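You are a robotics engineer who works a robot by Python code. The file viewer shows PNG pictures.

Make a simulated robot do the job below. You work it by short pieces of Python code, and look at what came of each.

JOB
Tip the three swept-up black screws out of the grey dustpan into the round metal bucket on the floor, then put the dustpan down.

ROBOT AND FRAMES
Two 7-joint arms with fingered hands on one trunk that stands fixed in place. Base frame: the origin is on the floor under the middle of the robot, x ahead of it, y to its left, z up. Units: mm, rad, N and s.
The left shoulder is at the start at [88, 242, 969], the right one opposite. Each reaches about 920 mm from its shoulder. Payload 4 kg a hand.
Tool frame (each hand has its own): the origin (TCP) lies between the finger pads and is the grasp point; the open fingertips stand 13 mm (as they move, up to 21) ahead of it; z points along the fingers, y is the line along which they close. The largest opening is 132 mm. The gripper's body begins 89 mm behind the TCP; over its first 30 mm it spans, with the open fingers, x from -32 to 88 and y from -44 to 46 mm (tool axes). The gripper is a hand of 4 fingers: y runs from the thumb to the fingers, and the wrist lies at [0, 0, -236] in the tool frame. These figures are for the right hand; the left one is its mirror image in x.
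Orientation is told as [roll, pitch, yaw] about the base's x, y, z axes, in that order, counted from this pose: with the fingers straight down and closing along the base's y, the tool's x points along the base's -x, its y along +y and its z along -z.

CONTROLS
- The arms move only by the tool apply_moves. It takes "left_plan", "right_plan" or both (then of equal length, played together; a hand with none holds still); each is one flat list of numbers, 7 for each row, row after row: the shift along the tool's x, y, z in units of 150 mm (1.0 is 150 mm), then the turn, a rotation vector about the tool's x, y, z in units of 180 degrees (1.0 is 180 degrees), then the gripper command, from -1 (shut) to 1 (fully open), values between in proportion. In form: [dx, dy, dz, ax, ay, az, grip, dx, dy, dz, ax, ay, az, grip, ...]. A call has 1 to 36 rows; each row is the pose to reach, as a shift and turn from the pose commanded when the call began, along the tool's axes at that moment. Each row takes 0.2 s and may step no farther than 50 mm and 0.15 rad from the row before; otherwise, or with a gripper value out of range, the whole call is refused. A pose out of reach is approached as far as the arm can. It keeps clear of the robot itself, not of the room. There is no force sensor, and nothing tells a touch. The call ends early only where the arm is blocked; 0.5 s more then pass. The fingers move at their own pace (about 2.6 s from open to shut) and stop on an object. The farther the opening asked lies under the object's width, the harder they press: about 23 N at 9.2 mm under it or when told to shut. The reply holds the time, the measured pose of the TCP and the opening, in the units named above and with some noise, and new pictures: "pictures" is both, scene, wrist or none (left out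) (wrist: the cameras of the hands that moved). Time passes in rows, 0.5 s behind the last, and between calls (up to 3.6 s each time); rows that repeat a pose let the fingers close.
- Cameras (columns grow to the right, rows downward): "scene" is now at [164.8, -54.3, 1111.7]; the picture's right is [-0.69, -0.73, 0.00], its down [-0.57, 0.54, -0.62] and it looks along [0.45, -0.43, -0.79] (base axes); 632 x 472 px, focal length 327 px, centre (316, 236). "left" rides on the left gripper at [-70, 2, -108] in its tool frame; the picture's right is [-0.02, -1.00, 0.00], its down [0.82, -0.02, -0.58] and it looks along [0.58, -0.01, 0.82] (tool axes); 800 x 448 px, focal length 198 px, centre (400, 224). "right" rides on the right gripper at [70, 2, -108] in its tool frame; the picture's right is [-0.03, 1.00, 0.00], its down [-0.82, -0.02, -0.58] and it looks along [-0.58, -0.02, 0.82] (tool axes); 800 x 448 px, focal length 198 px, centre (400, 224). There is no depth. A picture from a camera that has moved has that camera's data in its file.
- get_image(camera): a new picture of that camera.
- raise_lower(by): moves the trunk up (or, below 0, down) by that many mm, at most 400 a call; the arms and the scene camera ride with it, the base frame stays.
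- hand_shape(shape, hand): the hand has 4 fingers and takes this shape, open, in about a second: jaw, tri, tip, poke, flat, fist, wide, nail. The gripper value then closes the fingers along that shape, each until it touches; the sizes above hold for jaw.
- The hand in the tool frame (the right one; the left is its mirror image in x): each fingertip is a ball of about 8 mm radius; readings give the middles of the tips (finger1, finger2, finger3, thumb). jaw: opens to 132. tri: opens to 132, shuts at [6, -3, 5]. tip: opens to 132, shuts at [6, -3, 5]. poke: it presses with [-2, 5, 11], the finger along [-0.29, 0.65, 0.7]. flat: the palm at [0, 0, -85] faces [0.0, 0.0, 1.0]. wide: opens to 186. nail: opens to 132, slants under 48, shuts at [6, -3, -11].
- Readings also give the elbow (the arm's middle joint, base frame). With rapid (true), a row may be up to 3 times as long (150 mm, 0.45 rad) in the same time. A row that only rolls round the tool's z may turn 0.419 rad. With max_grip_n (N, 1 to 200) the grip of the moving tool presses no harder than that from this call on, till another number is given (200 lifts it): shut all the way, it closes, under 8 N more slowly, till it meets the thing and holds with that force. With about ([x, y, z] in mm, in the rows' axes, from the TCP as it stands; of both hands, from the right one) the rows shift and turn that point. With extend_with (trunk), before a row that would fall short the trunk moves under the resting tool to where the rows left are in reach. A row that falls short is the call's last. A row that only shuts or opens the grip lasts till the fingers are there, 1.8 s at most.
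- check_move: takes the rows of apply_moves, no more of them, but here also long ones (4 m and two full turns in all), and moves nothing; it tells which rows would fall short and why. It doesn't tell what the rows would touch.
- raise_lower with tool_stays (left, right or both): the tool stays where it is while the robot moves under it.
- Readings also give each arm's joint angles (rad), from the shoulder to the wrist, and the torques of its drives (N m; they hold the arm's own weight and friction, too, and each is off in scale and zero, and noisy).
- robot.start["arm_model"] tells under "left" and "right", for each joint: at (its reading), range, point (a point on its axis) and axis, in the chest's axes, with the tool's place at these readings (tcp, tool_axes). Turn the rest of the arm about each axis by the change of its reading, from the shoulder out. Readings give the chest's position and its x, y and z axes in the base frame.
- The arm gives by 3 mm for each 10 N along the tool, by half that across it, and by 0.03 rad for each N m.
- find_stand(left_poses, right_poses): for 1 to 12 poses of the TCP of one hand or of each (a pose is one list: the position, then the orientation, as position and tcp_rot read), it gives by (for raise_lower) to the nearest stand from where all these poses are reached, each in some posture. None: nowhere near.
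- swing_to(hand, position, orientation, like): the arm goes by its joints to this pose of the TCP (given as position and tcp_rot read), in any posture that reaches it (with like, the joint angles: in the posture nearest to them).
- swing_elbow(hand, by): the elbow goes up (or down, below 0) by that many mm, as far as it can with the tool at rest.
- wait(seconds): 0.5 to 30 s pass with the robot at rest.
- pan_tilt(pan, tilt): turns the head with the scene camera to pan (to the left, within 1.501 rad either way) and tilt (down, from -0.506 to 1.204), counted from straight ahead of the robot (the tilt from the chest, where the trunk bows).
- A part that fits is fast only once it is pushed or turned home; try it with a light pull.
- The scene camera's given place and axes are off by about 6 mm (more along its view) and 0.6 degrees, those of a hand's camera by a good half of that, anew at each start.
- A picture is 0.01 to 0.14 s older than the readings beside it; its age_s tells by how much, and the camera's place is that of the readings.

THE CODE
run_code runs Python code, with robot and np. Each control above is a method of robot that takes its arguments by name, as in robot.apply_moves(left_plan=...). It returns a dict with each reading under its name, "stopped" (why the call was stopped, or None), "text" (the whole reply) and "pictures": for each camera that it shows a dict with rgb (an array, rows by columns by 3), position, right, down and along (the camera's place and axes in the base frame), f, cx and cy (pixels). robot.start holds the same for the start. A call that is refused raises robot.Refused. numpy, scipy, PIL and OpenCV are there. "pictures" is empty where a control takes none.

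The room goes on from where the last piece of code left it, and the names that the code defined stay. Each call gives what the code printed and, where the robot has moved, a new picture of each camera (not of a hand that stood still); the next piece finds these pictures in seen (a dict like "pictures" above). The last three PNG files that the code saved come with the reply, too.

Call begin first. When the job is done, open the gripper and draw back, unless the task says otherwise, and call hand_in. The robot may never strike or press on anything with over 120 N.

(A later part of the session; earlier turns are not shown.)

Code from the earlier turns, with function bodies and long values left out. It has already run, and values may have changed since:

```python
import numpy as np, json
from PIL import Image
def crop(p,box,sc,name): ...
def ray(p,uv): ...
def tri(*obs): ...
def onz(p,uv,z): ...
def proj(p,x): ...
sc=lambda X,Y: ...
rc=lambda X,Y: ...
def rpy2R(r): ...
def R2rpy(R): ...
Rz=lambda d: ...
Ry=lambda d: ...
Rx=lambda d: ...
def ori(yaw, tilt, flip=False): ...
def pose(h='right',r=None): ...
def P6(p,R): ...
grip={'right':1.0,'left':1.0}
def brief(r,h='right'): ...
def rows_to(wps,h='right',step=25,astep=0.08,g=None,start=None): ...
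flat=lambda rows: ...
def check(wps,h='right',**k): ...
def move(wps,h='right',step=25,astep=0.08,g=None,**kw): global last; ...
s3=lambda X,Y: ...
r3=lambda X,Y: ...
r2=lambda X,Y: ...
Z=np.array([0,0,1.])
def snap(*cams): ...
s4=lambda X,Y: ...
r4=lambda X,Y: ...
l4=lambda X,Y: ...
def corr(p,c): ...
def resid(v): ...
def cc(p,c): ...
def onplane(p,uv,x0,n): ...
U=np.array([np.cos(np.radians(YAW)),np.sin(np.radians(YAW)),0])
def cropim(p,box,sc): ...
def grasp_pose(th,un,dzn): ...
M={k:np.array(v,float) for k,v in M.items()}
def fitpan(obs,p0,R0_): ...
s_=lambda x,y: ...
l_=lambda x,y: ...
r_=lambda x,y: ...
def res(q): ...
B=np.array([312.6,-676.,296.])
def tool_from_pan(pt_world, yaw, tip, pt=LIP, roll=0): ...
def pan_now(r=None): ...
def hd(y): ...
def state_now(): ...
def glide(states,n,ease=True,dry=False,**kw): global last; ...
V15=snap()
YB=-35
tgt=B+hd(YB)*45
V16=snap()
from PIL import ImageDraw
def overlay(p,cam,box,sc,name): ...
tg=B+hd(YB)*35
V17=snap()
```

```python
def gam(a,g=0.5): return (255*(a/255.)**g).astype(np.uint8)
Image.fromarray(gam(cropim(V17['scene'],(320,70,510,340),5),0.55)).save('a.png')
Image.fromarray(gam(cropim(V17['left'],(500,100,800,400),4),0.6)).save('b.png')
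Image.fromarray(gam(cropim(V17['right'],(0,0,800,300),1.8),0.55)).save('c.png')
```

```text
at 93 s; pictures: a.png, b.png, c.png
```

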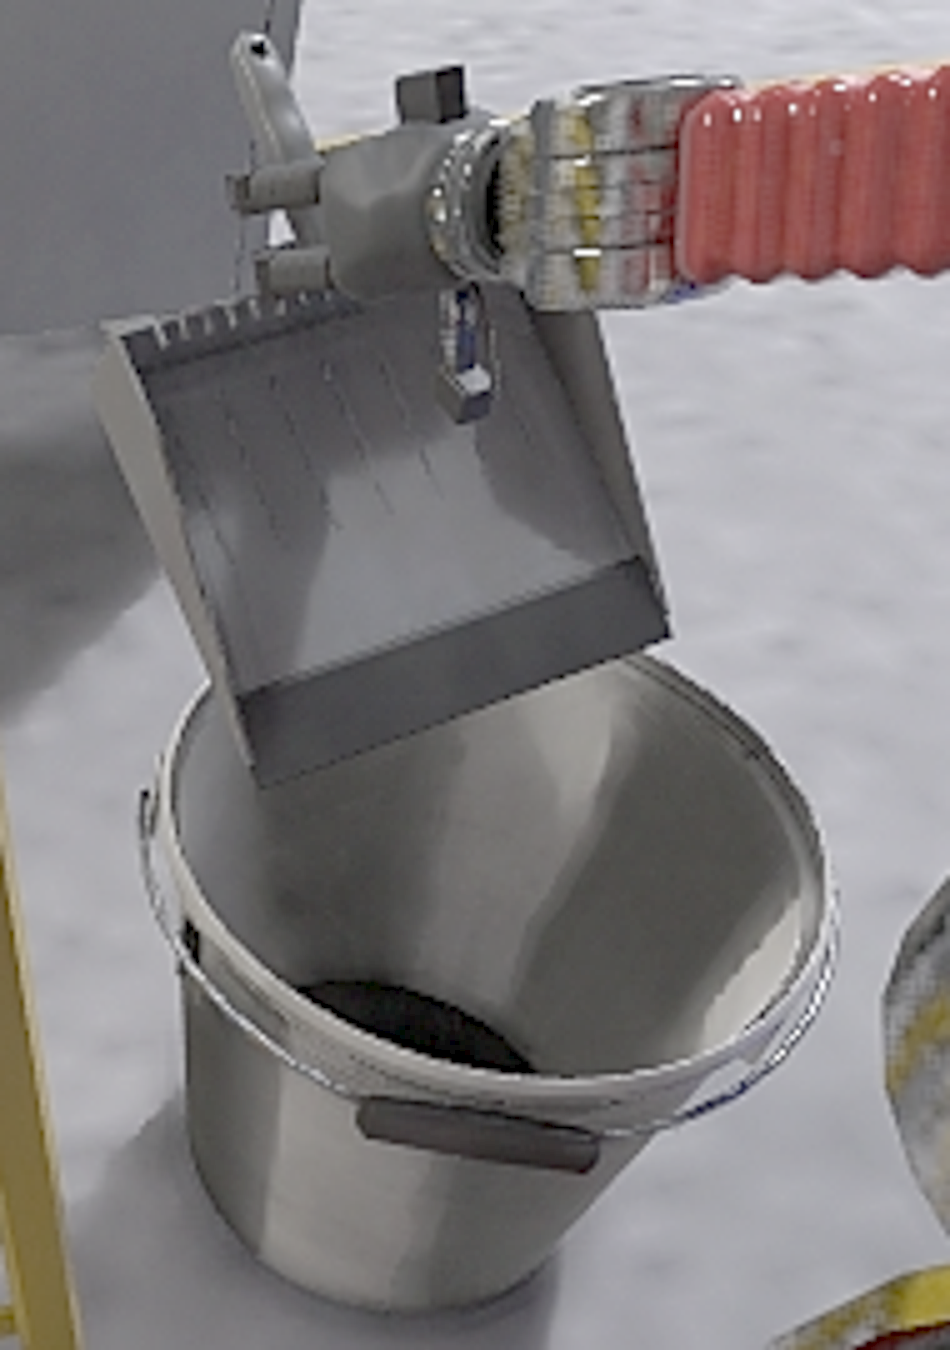

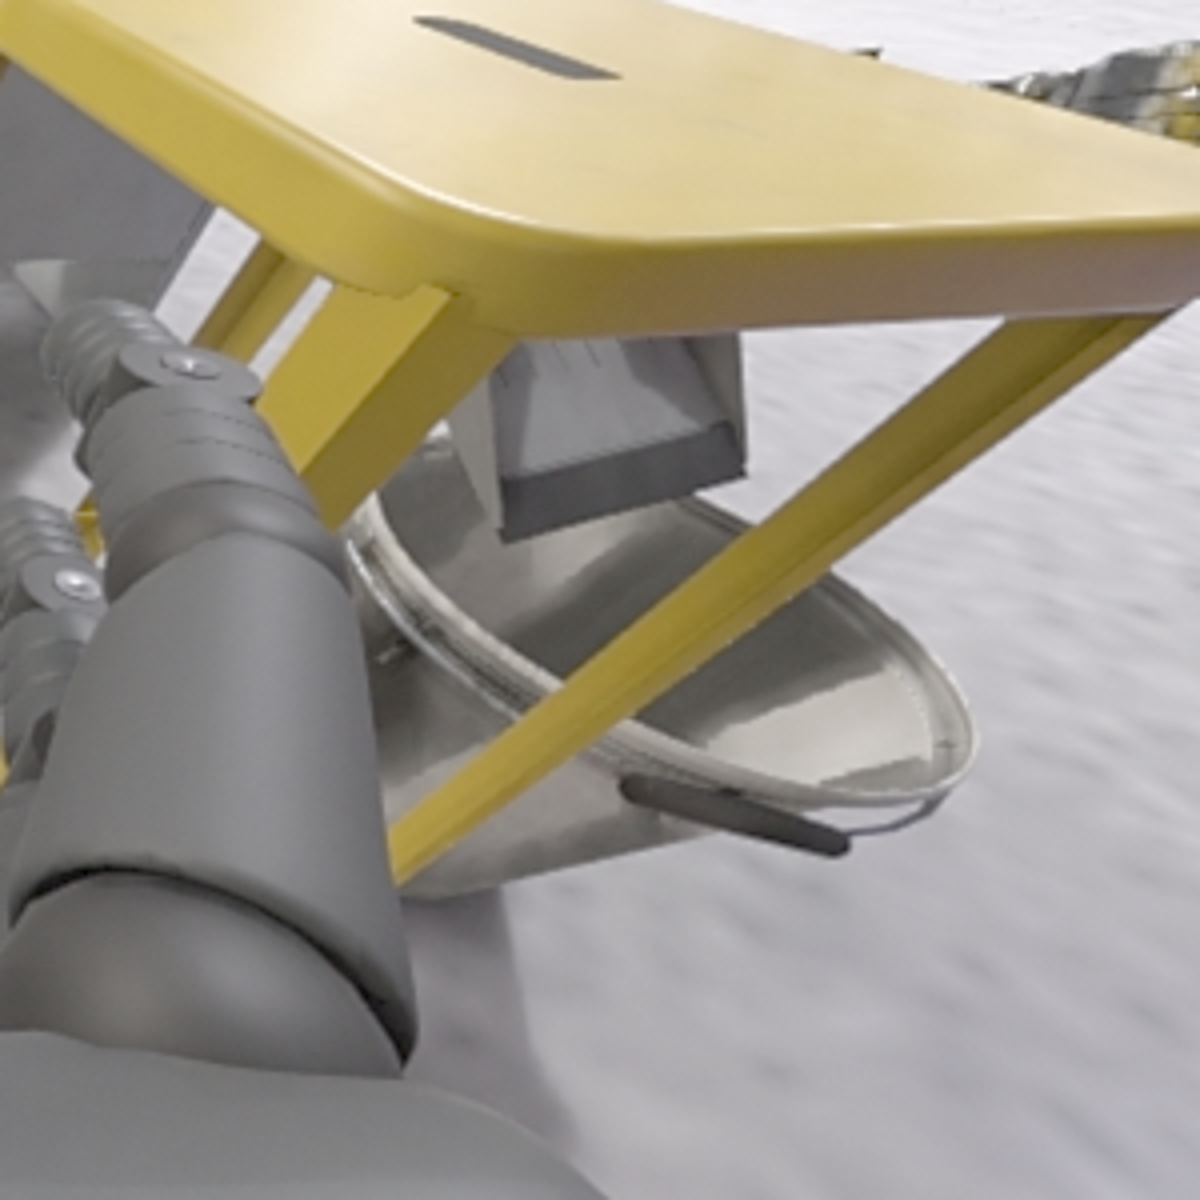

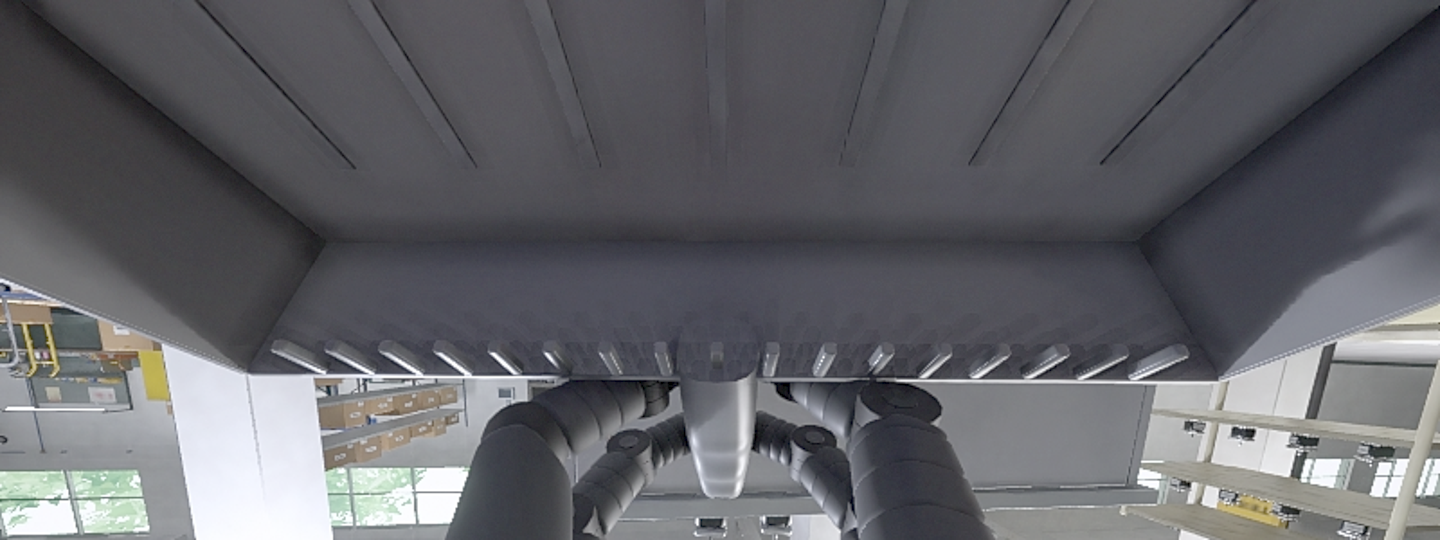

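```python
glide([[345,-700,480,YB,5,0],[360,-705,600,YB,0,0],[400,-700,710,-28,0,0]],30,dry=True)
r=glide([[345,-700,480,YB,5,0],[360,-705,600,YB,0,0],[400,-700,710,-28,0,0]],30)
glide([[480,-600,720,-5,0,0],[565,-425,710,31.7,0,0]],32,dry=True)
last=robot.pan_tilt(pan=-0.75,tilt=0.6)
```

```text
every row is in reach
right fingertips at the last pose, as now bent (base frame): [[612.0, -807.0, 733.0], [645.0, -813.0, 748.0], [630.0, -841.0, 750.0], [603.0, -823.0, 732.0]]
t 99.8 stopped None | pos [621.9, -820.9, 743.7] rot [-0.078, -0.49, -0.447] open 17.4 
  q [2.344, 1.197, -0.962, 0.71, 0.984, -1.6, -1.735] tau [12.71, -3.69, 5.54, 4.37, -0.05, 0.56, -0.04] elbow [308.8, -561.5, 802.7] chest [146.7, 0.4, 770.8]
  state [ 398.698 -699.37   708.397  -28.187    0.42    -0.192] [[17.7, 8.1, 3.1], [-18.0, 16.5, 2.7], [-18.4, -14.7, 2.9], [19.1, -10.8, 2.2]]
every row is in reach
right fingertips at the last pose, as now bent (base frame): [[764.0, -293.0, 734.0], [786.0, -268.0, 750.0], [803.0, -294.0, 752.0], [774.0, -309.0, 734.0]]
at 101 s; pictures: scene, right
```

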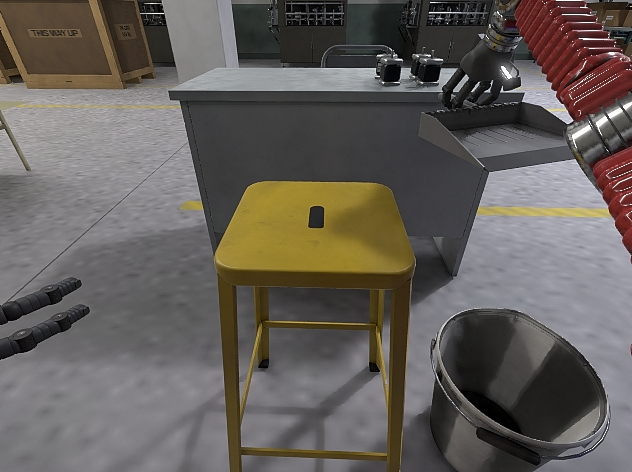

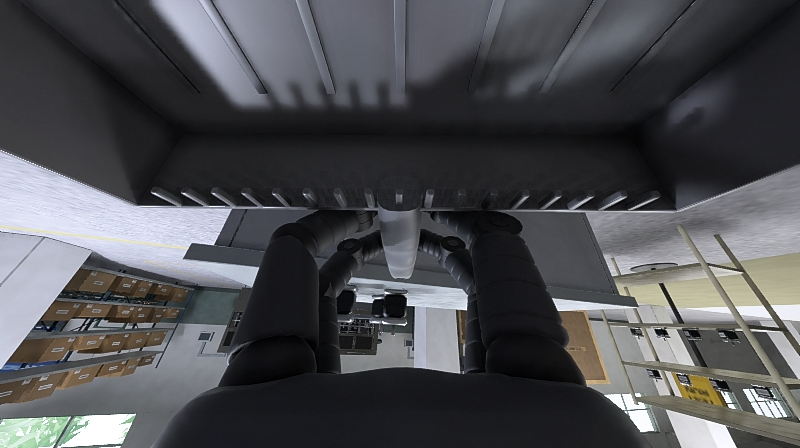

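```python
glide([[480,-600,720,-5,0,0],[570,-418,700,31.7,0,0]],32)
last=robot.pan_tilt(pan=-0.4,tilt=0.45)
V18=snap(); pose18=pose(); brief(last)
crop(V18['scene'],(280,160,540,350),5,'a.png')
Image.fromarray(cropim(V18['left'],(390,0,800,170),3.5)).save('b.png')
Image.fromarray(cropim(V18['right'],(100,100,700,310),2.5)).save('c.png')
```

```text
t 108.3 stopped None | pos [784.1, -284.1, 735.3] rot [-0.073, -0.479, 0.599] open 17.5 
  q [2.131, 0.737, -0.941, 1.398, 1.344, -1.681, -1.574] tau [21.56, 0.05, 8.83, 1.51, -0.13, 0.48, -0.05] elbow [442.8, -461.5, 768.9] chest [146.9, 0.5, 770.7]
  state [ 567.009 -416.966  702.849   31.877   -0.22     0.034] [[17.7, 8.1, 3.1], [-18.0, 16.5, 2.7], [-18.4, -14.7, 2.9], [18.2, -11.7, 2.8]]
t 109.5 stopped None | pos [784.0, -284.0, 735.3] rot [-0.07, -0.481, 0.6] open 17.4 
  q [2.131, 0.737, -0.941, 1.398, 1.344, -1.681, -1.573] tau [21.16, 0.59, 8.8, 1.62, -0.15, 0.51, -0.02] elbow [442.8, -461.5, 768.9] chest [146.9, 0.5, 770.7]
at 110 s; pictures: scene, right, a.png, b.png, c.png
```

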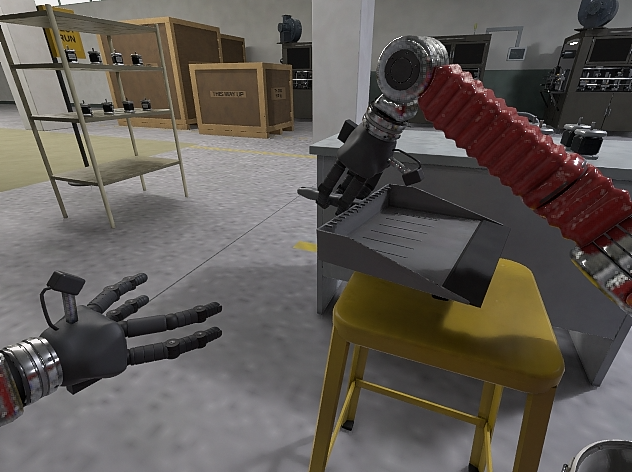

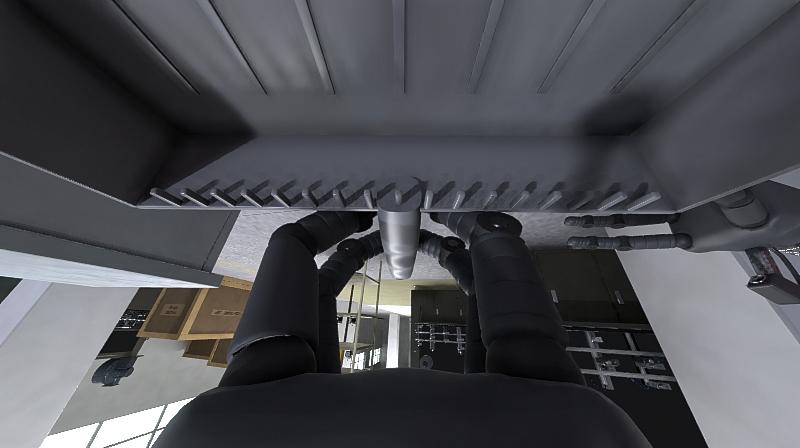

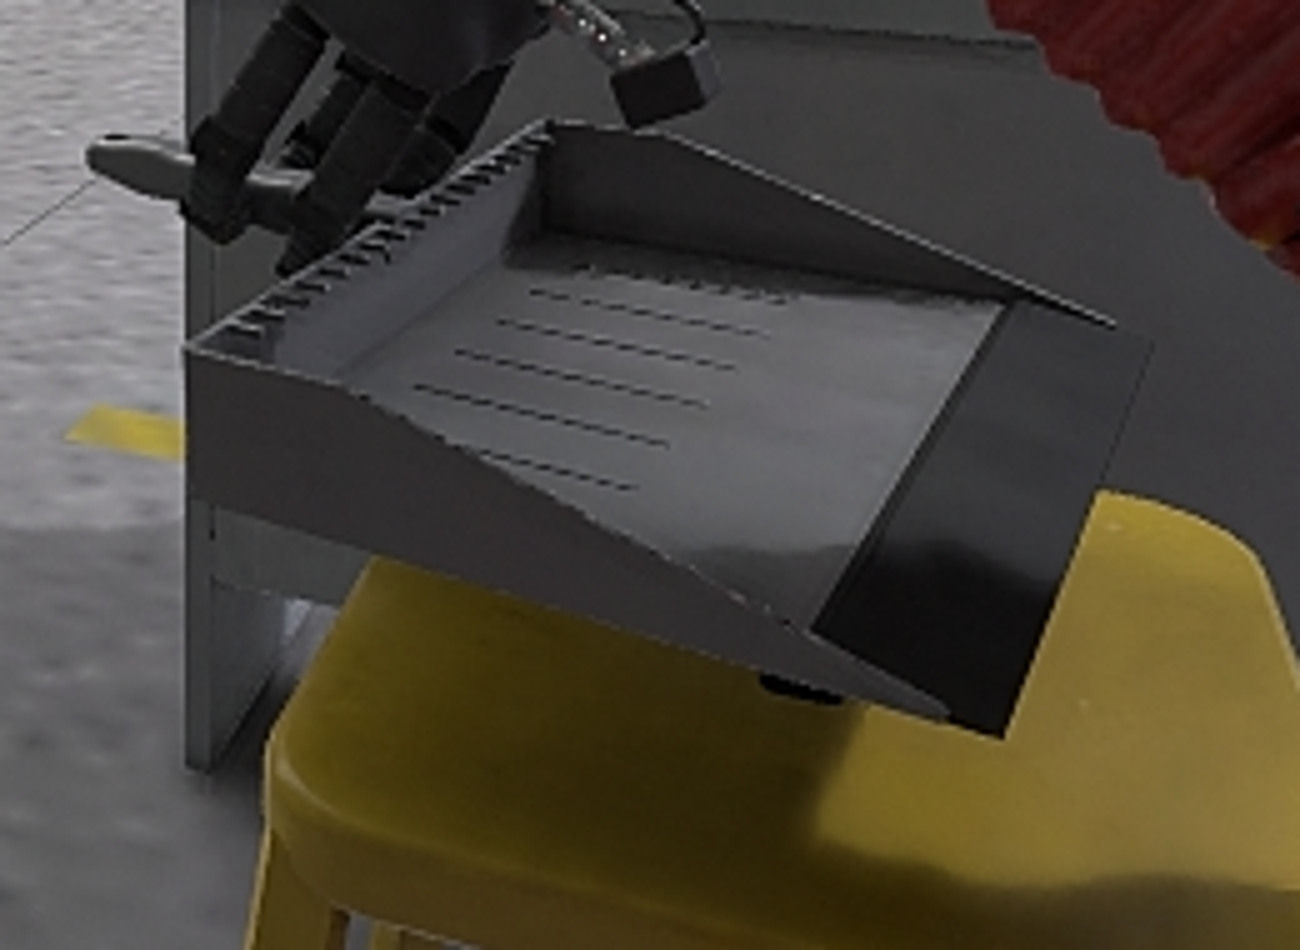

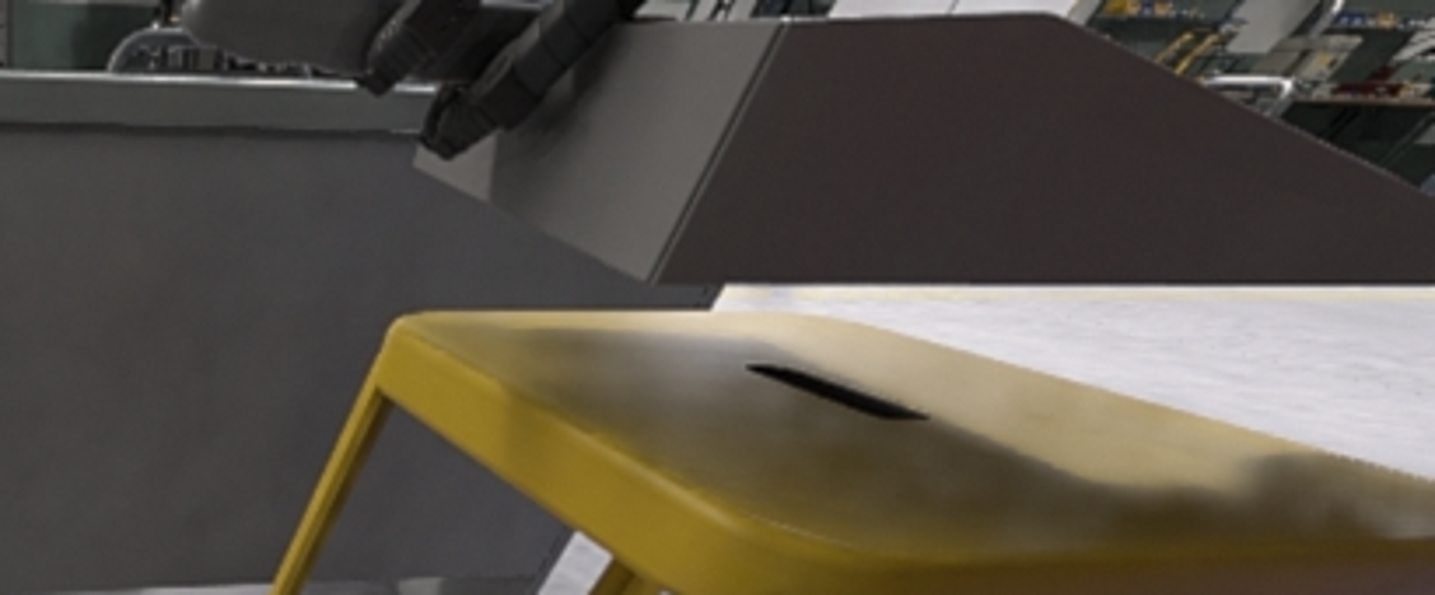

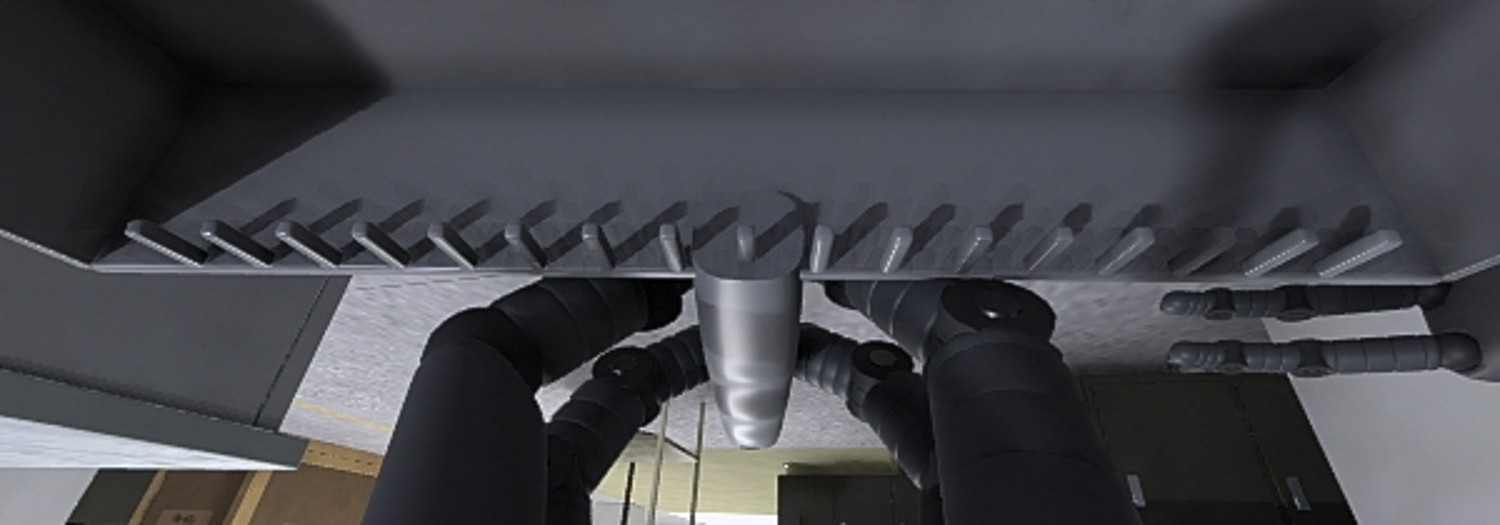

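```python
s_=lambda x,y:np.array((280+x/5,160+y/5))
Sc,Lc,Rc=[cc(V18[c],c) for c in('scene','left','right')]
obs=[(Sc,'backN',s_(188,348)),(Sc,'backF',s_(549,121)),(Sc,'lipN',s_(1004,740)),(Sc,'lipF',s_(1157,342)),(Sc,'hole',s_(113,137)),
(Lc,'backN',l_(786,19)),(Rc,'backF',r_(90,269)),(Rc,'backN',r_(1443,280)),(Rc,'hole',r_(750,447)),(Rc,'inF',r_(207,85)),(Rc,'inN',r_(1324,89))]
p_,R_=pan_now(); pp,Rp=fitpan(obs,p_,R_)
ph,Rh=pose18; Tp=Rh.T@(pp-ph); TR=Rh.T@Rp; print(Tp,state_now())
last=robot.swing_elbow(hand='right',by=50); brief(last)
glide([[570,-418,662,31.7,0,0]],14)
V19=snap()
Image.fromarray(cropim(V19['left'],(390,0,800,170),3.5)).save('b.png')
```

```text
pan [ 750.004 -306.694  703.801] roll,pitch,yaw [-1.622  1.841 32.131] res [-0.1 -0.3 -0.6 -0.3 -0.3 -0.9 -0.8  0.5  0.9 -0.6 -2.3 -0.3  0.1 -1.1  0.5 -0.3  1.   0.4 -0.9  0.9  0.7 -0. ]
[50.808  1.094  8.96 ] [ 569.056 -420.305  711.667   32.131   -1.841   -1.622]
t 111.1 stopped None | pos [783.9, -283.9, 735.6] rot [-0.072, -0.482, 0.598] open 17.4 
  q [2.265, 0.792, -1.175, 1.4, 1.48, -1.56, -1.553] tau [19.87, -1.32, 8.87, 0.64, -0.25, 0.65, 0.04] elbow [430.1, -473.5, 798.1] chest [146.8, 0.5, 770.8]
t 114.9 stopped None | pos [787.4, -283.2, 693.4] rot [-0.035, -0.514, 0.576] open 17.4 
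  q [2.166, 0.84, -1.157, 1.457, 1.47, -1.464, -1.538] tau [20.75, -0.24, 9.72, 0.54, -0.11, 0.47, -0.01] elbow [419.3, -488.8, 773.8] chest [146.9, 0.6, 770.7]
  state [ 571.76  -416.718  661.607   31.742   -0.005    0.198] [[18.0, 7.1, 2.4], [-18.0, 16.5, 2.7], [-18.4, -14.7, 2.9], [18.2, -11.7, 2.8]]
at 115 s; pictures: scene, right, b.png
```

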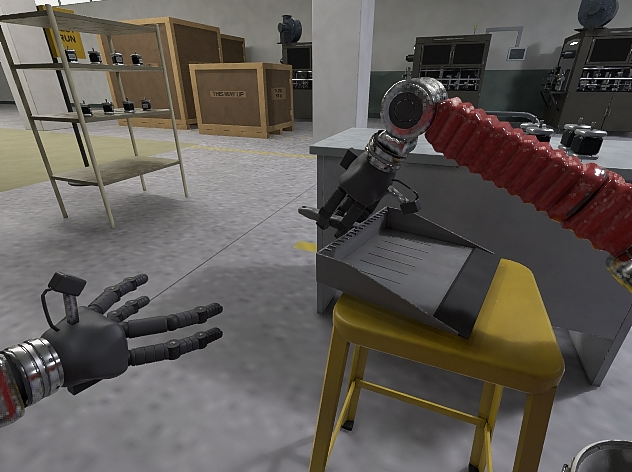

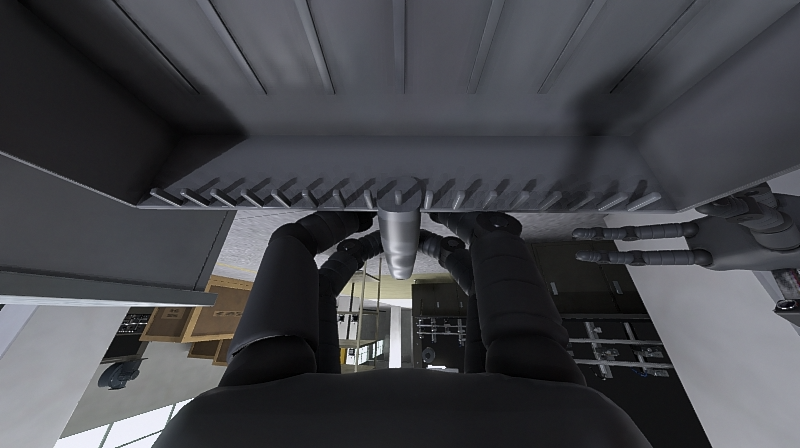

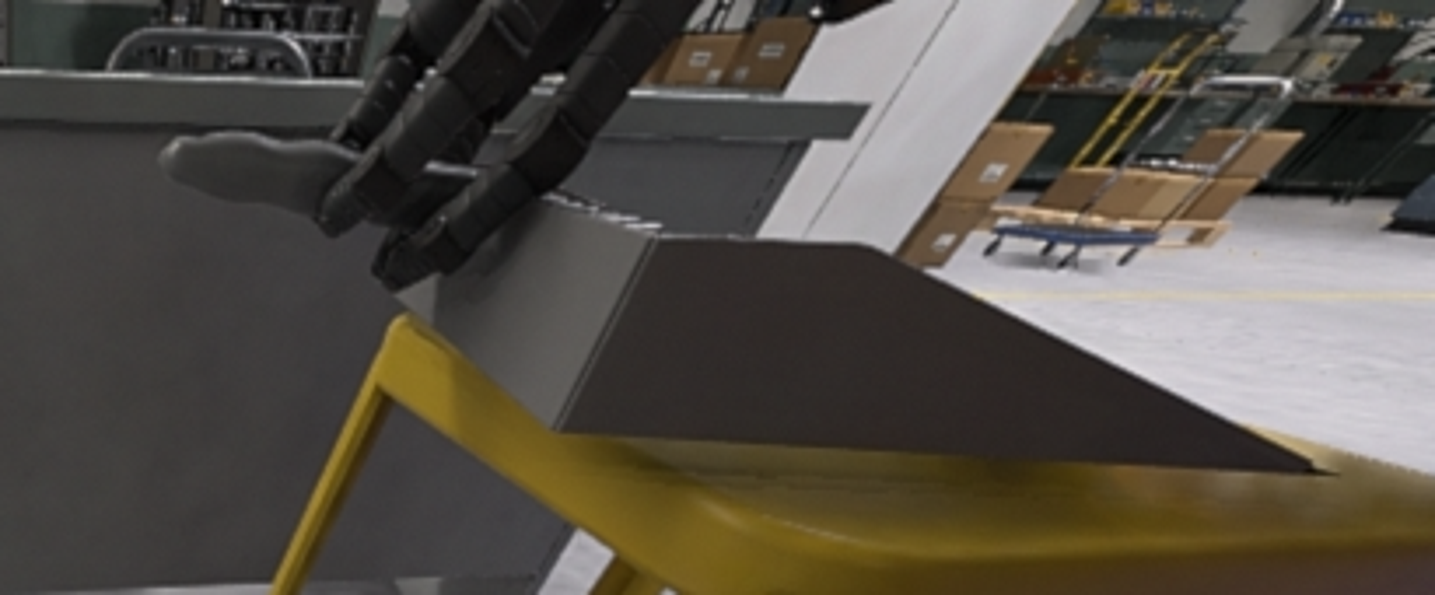

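```python
x=state_now(); x[2]=653.0; x[4]=0; x[5]=0
glide([x],6)
rows=[[0,0,0,0,0,0,g] for g in (-0.9,-0.8,-0.75,-0.7,-0.65,-0.6,-0.5,-0.4,-0.3,-0.2,-0.1,-0.1)]
last=robot.apply_moves(right_plan=flat(rows)); grip['right']=-0.1; brief(last); print(last['right_fingertips'])
V20=snap()
Image.fromarray(cropim(V20['left'],(390,0,800,170),3.5)).save('b.png')
```

```text
t 116.2 stopped None | pos [786.9, -284.3, 685.7] rot [-0.035, -0.514, 0.576] open 17.5 
  q [2.152, 0.845, -1.159, 1.468, 1.464, -1.452, -1.536] tau [20.03, 0.07, 9.43, 1.08, -0.2, 0.55, 0.04] elbow [415.5, -487.5, 768.4] chest [146.9, 0.5, 770.7]
  state [ 571.26  -417.818  653.907   31.742   -0.005    0.198] [[18.3, 7.1, 2.6], [-18.0, 16.5, 2.7], [-18.4, -14.7, 2.9], [18.2, -11.7, 2.8]]
t 119.8 stopped None | pos [786.4, -284.3, 685.3] rot [-0.031, -0.512, 0.573] open 60.0 
  q [2.15, 0.846, -1.159, 1.47, 1.464, -1.454, -1.534] tau [18.86, 0.53, 8.75, 0.95, -0.11, 0.42, -0.03] elbow [415.5, -487.5, 768.4] chest [146.8, 0.6, 770.8]
[[18.2, 39.8, 4.3], [-17.7, 37.3, 5.2], [-18.1, -37.7, 5.3], [18.4, -36.6, 5.1]]
at 120 s; pictures: scene, right, b.png
```

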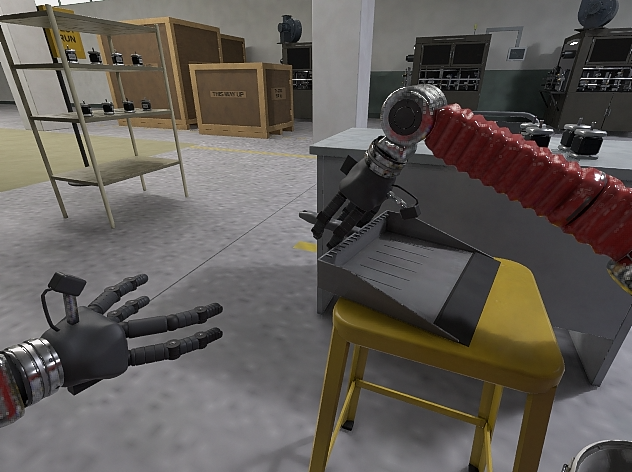

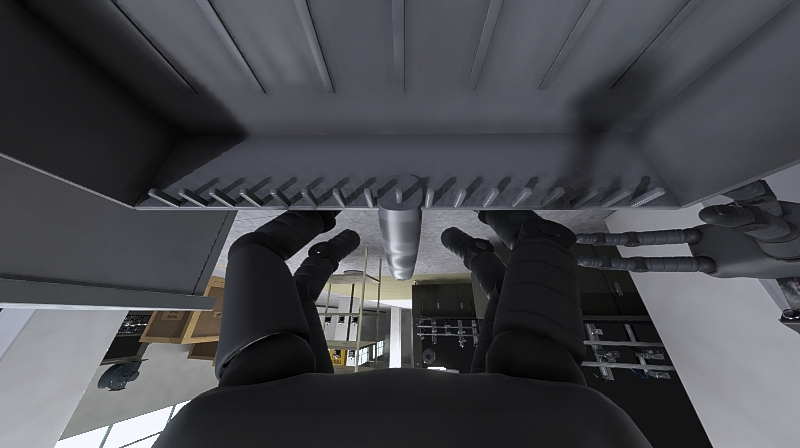

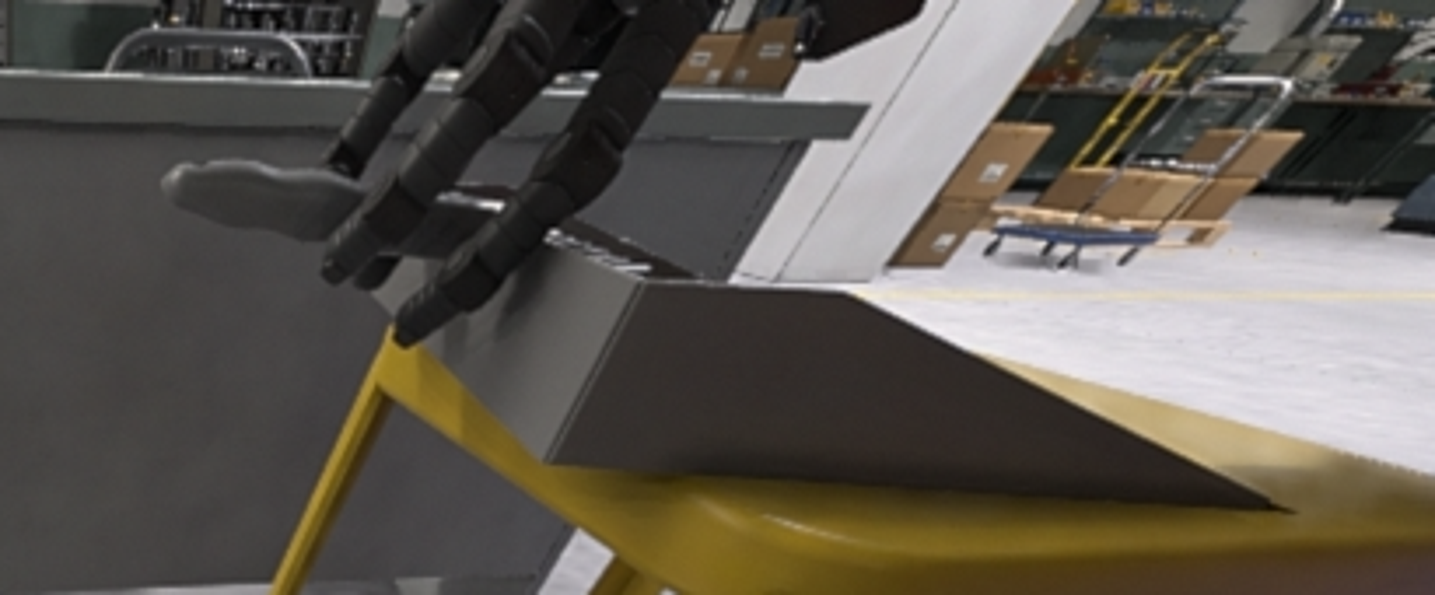

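```python
p,R=pose()
move([(p+Z*15+U*6,R),(p+Z*130+U*6,R)],step=10)
wp=[((680,-620,815),ori(-10,22)),((B+hd(-40)*70)*[1,1,0]+Z*720,ori(-40,5))]
check(wp+[((B+hd(-40)*70)*[1,1,0]+Z*400,ori(-40,0))],step=45,astep=0.12)
move(wp,step=35,astep=0.1,g=1.0)
last=robot.pan_tilt(pan=-0.75,tilt=0.65)
```

```text
t 123.1 stopped None | pos [790.7, -279.3, 815.7] rot [-0.032, -0.513, 0.576] open 59.3 
  q [2.386, 0.695, -1.117, 1.211, 1.506, -1.67, -1.604] tau [19.42, -1.35, 7.56, 1.2, -0.13, 0.7, 0.01] elbow [441.4, -446.4, 835.3] chest [146.8, 0.5, 770.8]
24 rows: right hand would fall short: row 13, 14, 15, 16, 17, 18 (row 13: joint 1, 6 at its end (1 is at the shoulder); short by 22.0 mm and 0.035 rad; another posture of the arm reaches the last pose; with extend_with the robot looks for a place from which the rows are in reach)
right fingertips at the last pose, as now bent (base frame): [[380.0, -683.0, 393.0], [407.0, -707.0, 393.0], [359.0, -764.0, 393.0], [331.0, -740.0, 392.0]]
t 127.9 stopped None | pos [501.6, -679.1, 757.8] rot [0.014, -0.229, -0.472] open 131.5 
  q [2.398, 1.525, -1.145, 1.429, 1.405, -2.012, -1.264] tau [6.76, -4.01, 7.42, 1.04, -0.02, 0.4, -0.02] elbow [202.1, -590.8, 793.0] chest [143.3, 0.4, 778.6]
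at 129 s; pictures: scene, right, left
```

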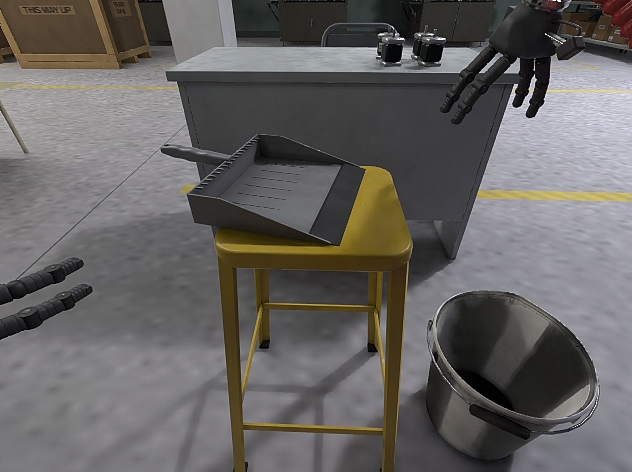

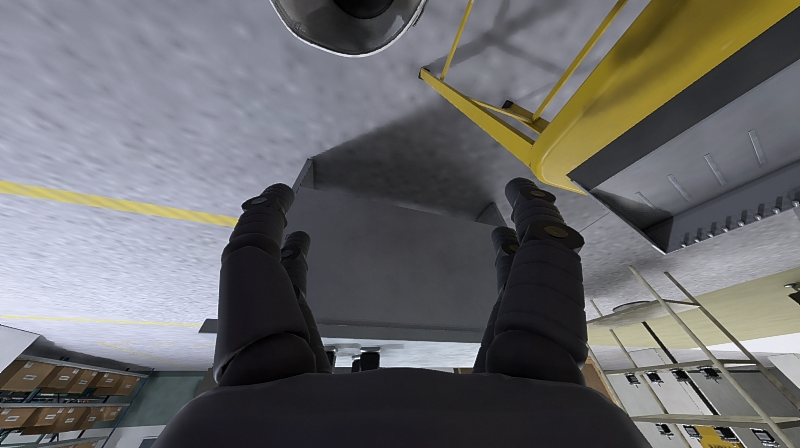

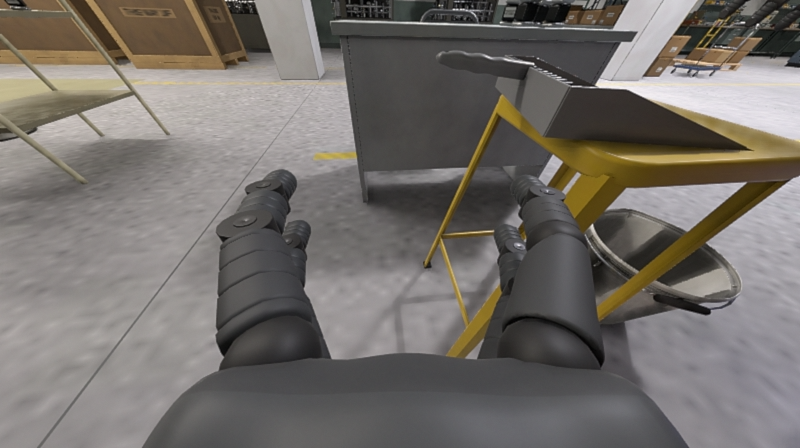

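```python
c=(B+hd(-40)*70)*[1,1,0]
wp=[((450,-760,680),ori(-40,22)),(c+hd(-40)*20+Z*500,ori(-40,10)),(c+Z*390,ori(-40,0))]
r=check(wp,step=25)
if 'every row is in reach' in r['text']:
    move(wp,step=25)
    fr=[robot.get_image(camera='right')['pictures']['right'] for i in range(4)]
    avg=np.mean([f_['rgb'].astype(float) for f_ in fr],0)
    import cv2
    a=cv2.resize(avg[0:190,290:510],None,fx=6,fy=6,interpolation=cv2.INTER_CUBIC)
    Image.fromarray((255*np.clip(a/120,0,1)**0.5).astype(np.uint8)).save('a.png')
```

```text
18 rows: every row is in reach
right fingertips at the last pose, as now bent (base frame): [[403.0, -652.0, 381.0], [431.0, -675.0, 381.0], [336.0, -788.0, 381.0], [307.0, -765.0, 381.0]]
t 133.9 stopped None | pos [369.1, -720.3, 385.1] rot [0.005, 0.0, -0.701] open 131.5 
  q [2.107, 1.836, -1.937, 1.503, 1.625, -1.148, -1.22] tau [1.44, 1.01, 8.6, -0.77, -0.02, 0.06, 0.06] elbow [96.6, -590.7, 756.3] chest [147.1, 0.4, 772.9]
at 134 s; pictures: scene, right, a.png
```

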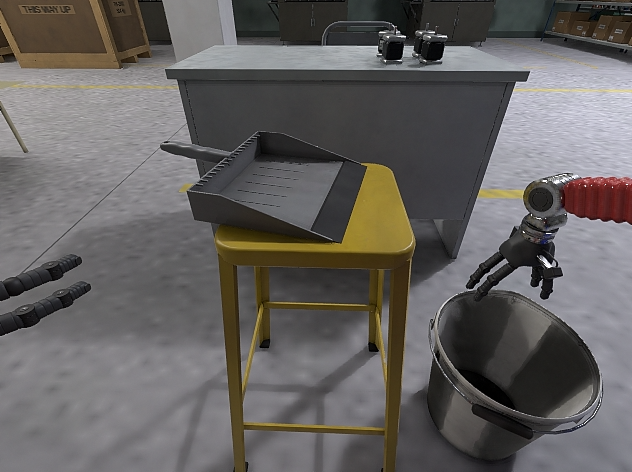

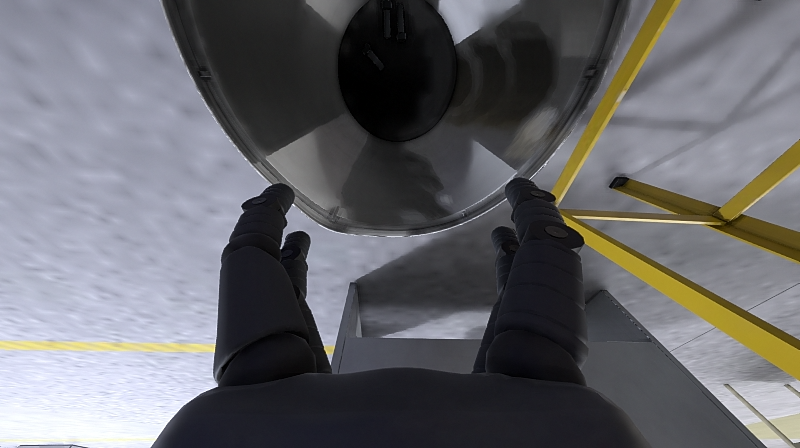

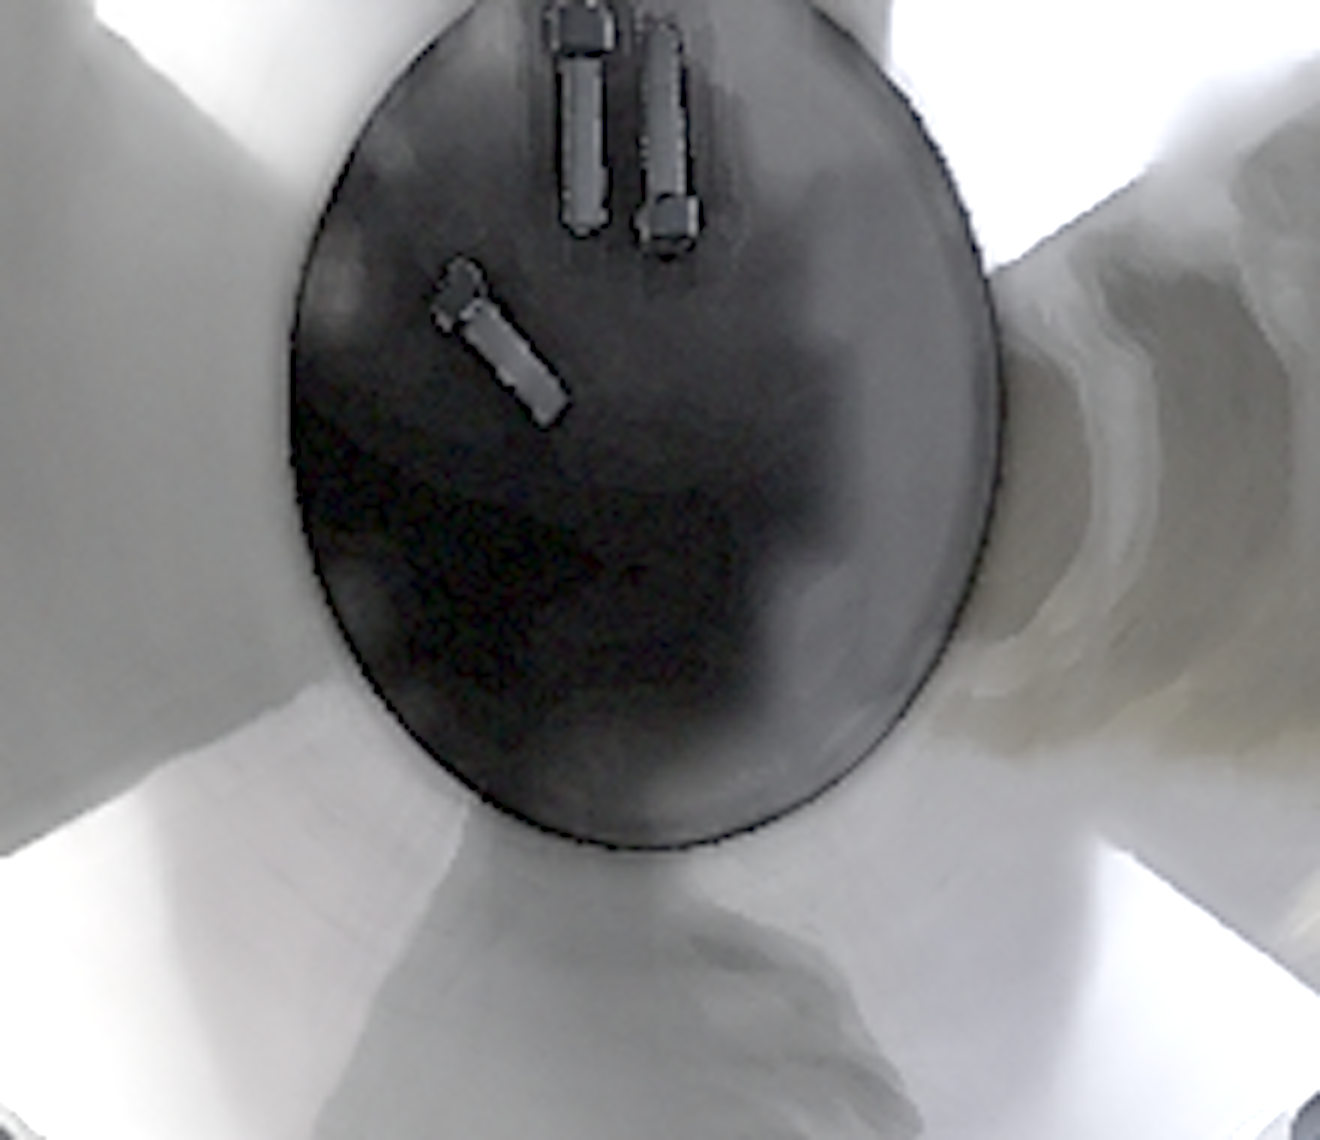

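```python
wp=[(c+hd(-40)*20+Z*500,ori(-40,10)),((450,-760,680),ori(-40,25)),((480,-740,780),ori(-35,35))]
r=check(wp,step=30)
if 'every row is in reach' in r['text']: move(wp,step=30)
wl=[((620,220,740),ori(-25,45)),((520,330,770),ori(0,15))]
r=check(wl,'left',step=30,astep=0.1)
if 'every row is in reach' in r['text']: move(wl,'left',step=30,astep=0.1)
last=robot.wait(seconds=2.0)
```

```text
15 rows: every row is in reach
right fingertips at the last pose, as now bent (base frame): [[513.0, -671.0, 766.0], [537.0, -688.0, 787.0], [453.0, -810.0, 787.0], [428.0, -792.0, 766.0]]
t 137.5 stopped None | pos [482.3, -740.3, 777.4] rot [-0.002, -0.607, -0.61] open 131.5 
  q [2.267, 1.761, -1.009, 1.614, 1.323, -1.67, -1.21] tau [2.87, -1.19, 7.97, 0.96, -0.22, 0.71, 0.04] elbow [122.7, -595.8, 774.1] chest [146.8, 0.6, 771.9]
16 rows: every row is in reach
left fingertips at the last pose, as now bent (base frame): [[539.0, 404.0, 769.0], [504.0, 404.0, 760.0], [504.0, 256.0, 760.0], [538.0, 256.0, 770.0]]
t 142.0 stopped None | pos [519.3, 329.4, 770.4] rot [-0.001, -0.259, -0.006] open 131.9 
  q [-0.052, 1.93, 1.26, 2.115, -1.206, 1.724, -0.679] tau [9.75, 9.36, 5.65, -2.49, -0.43, -0.38, -0.28] elbow [260.2, 564.0, 883.0] chest [145.0, 0.3, 776.2]
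at 144 s; pictures: scene, right, left
```

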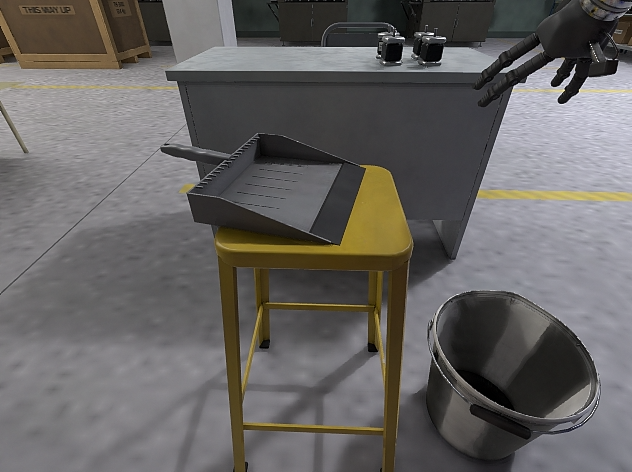

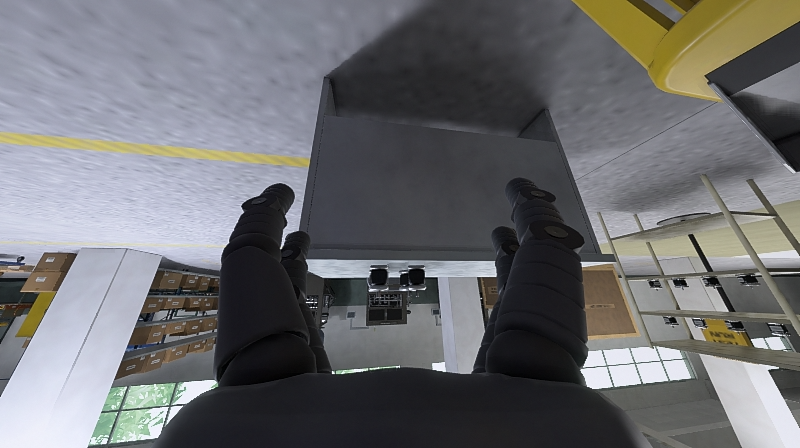

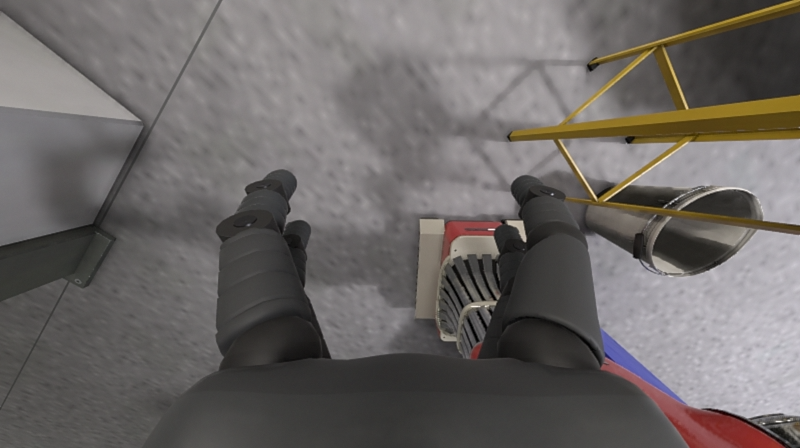

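Request:
hand_in()

```text
Handed in.
```

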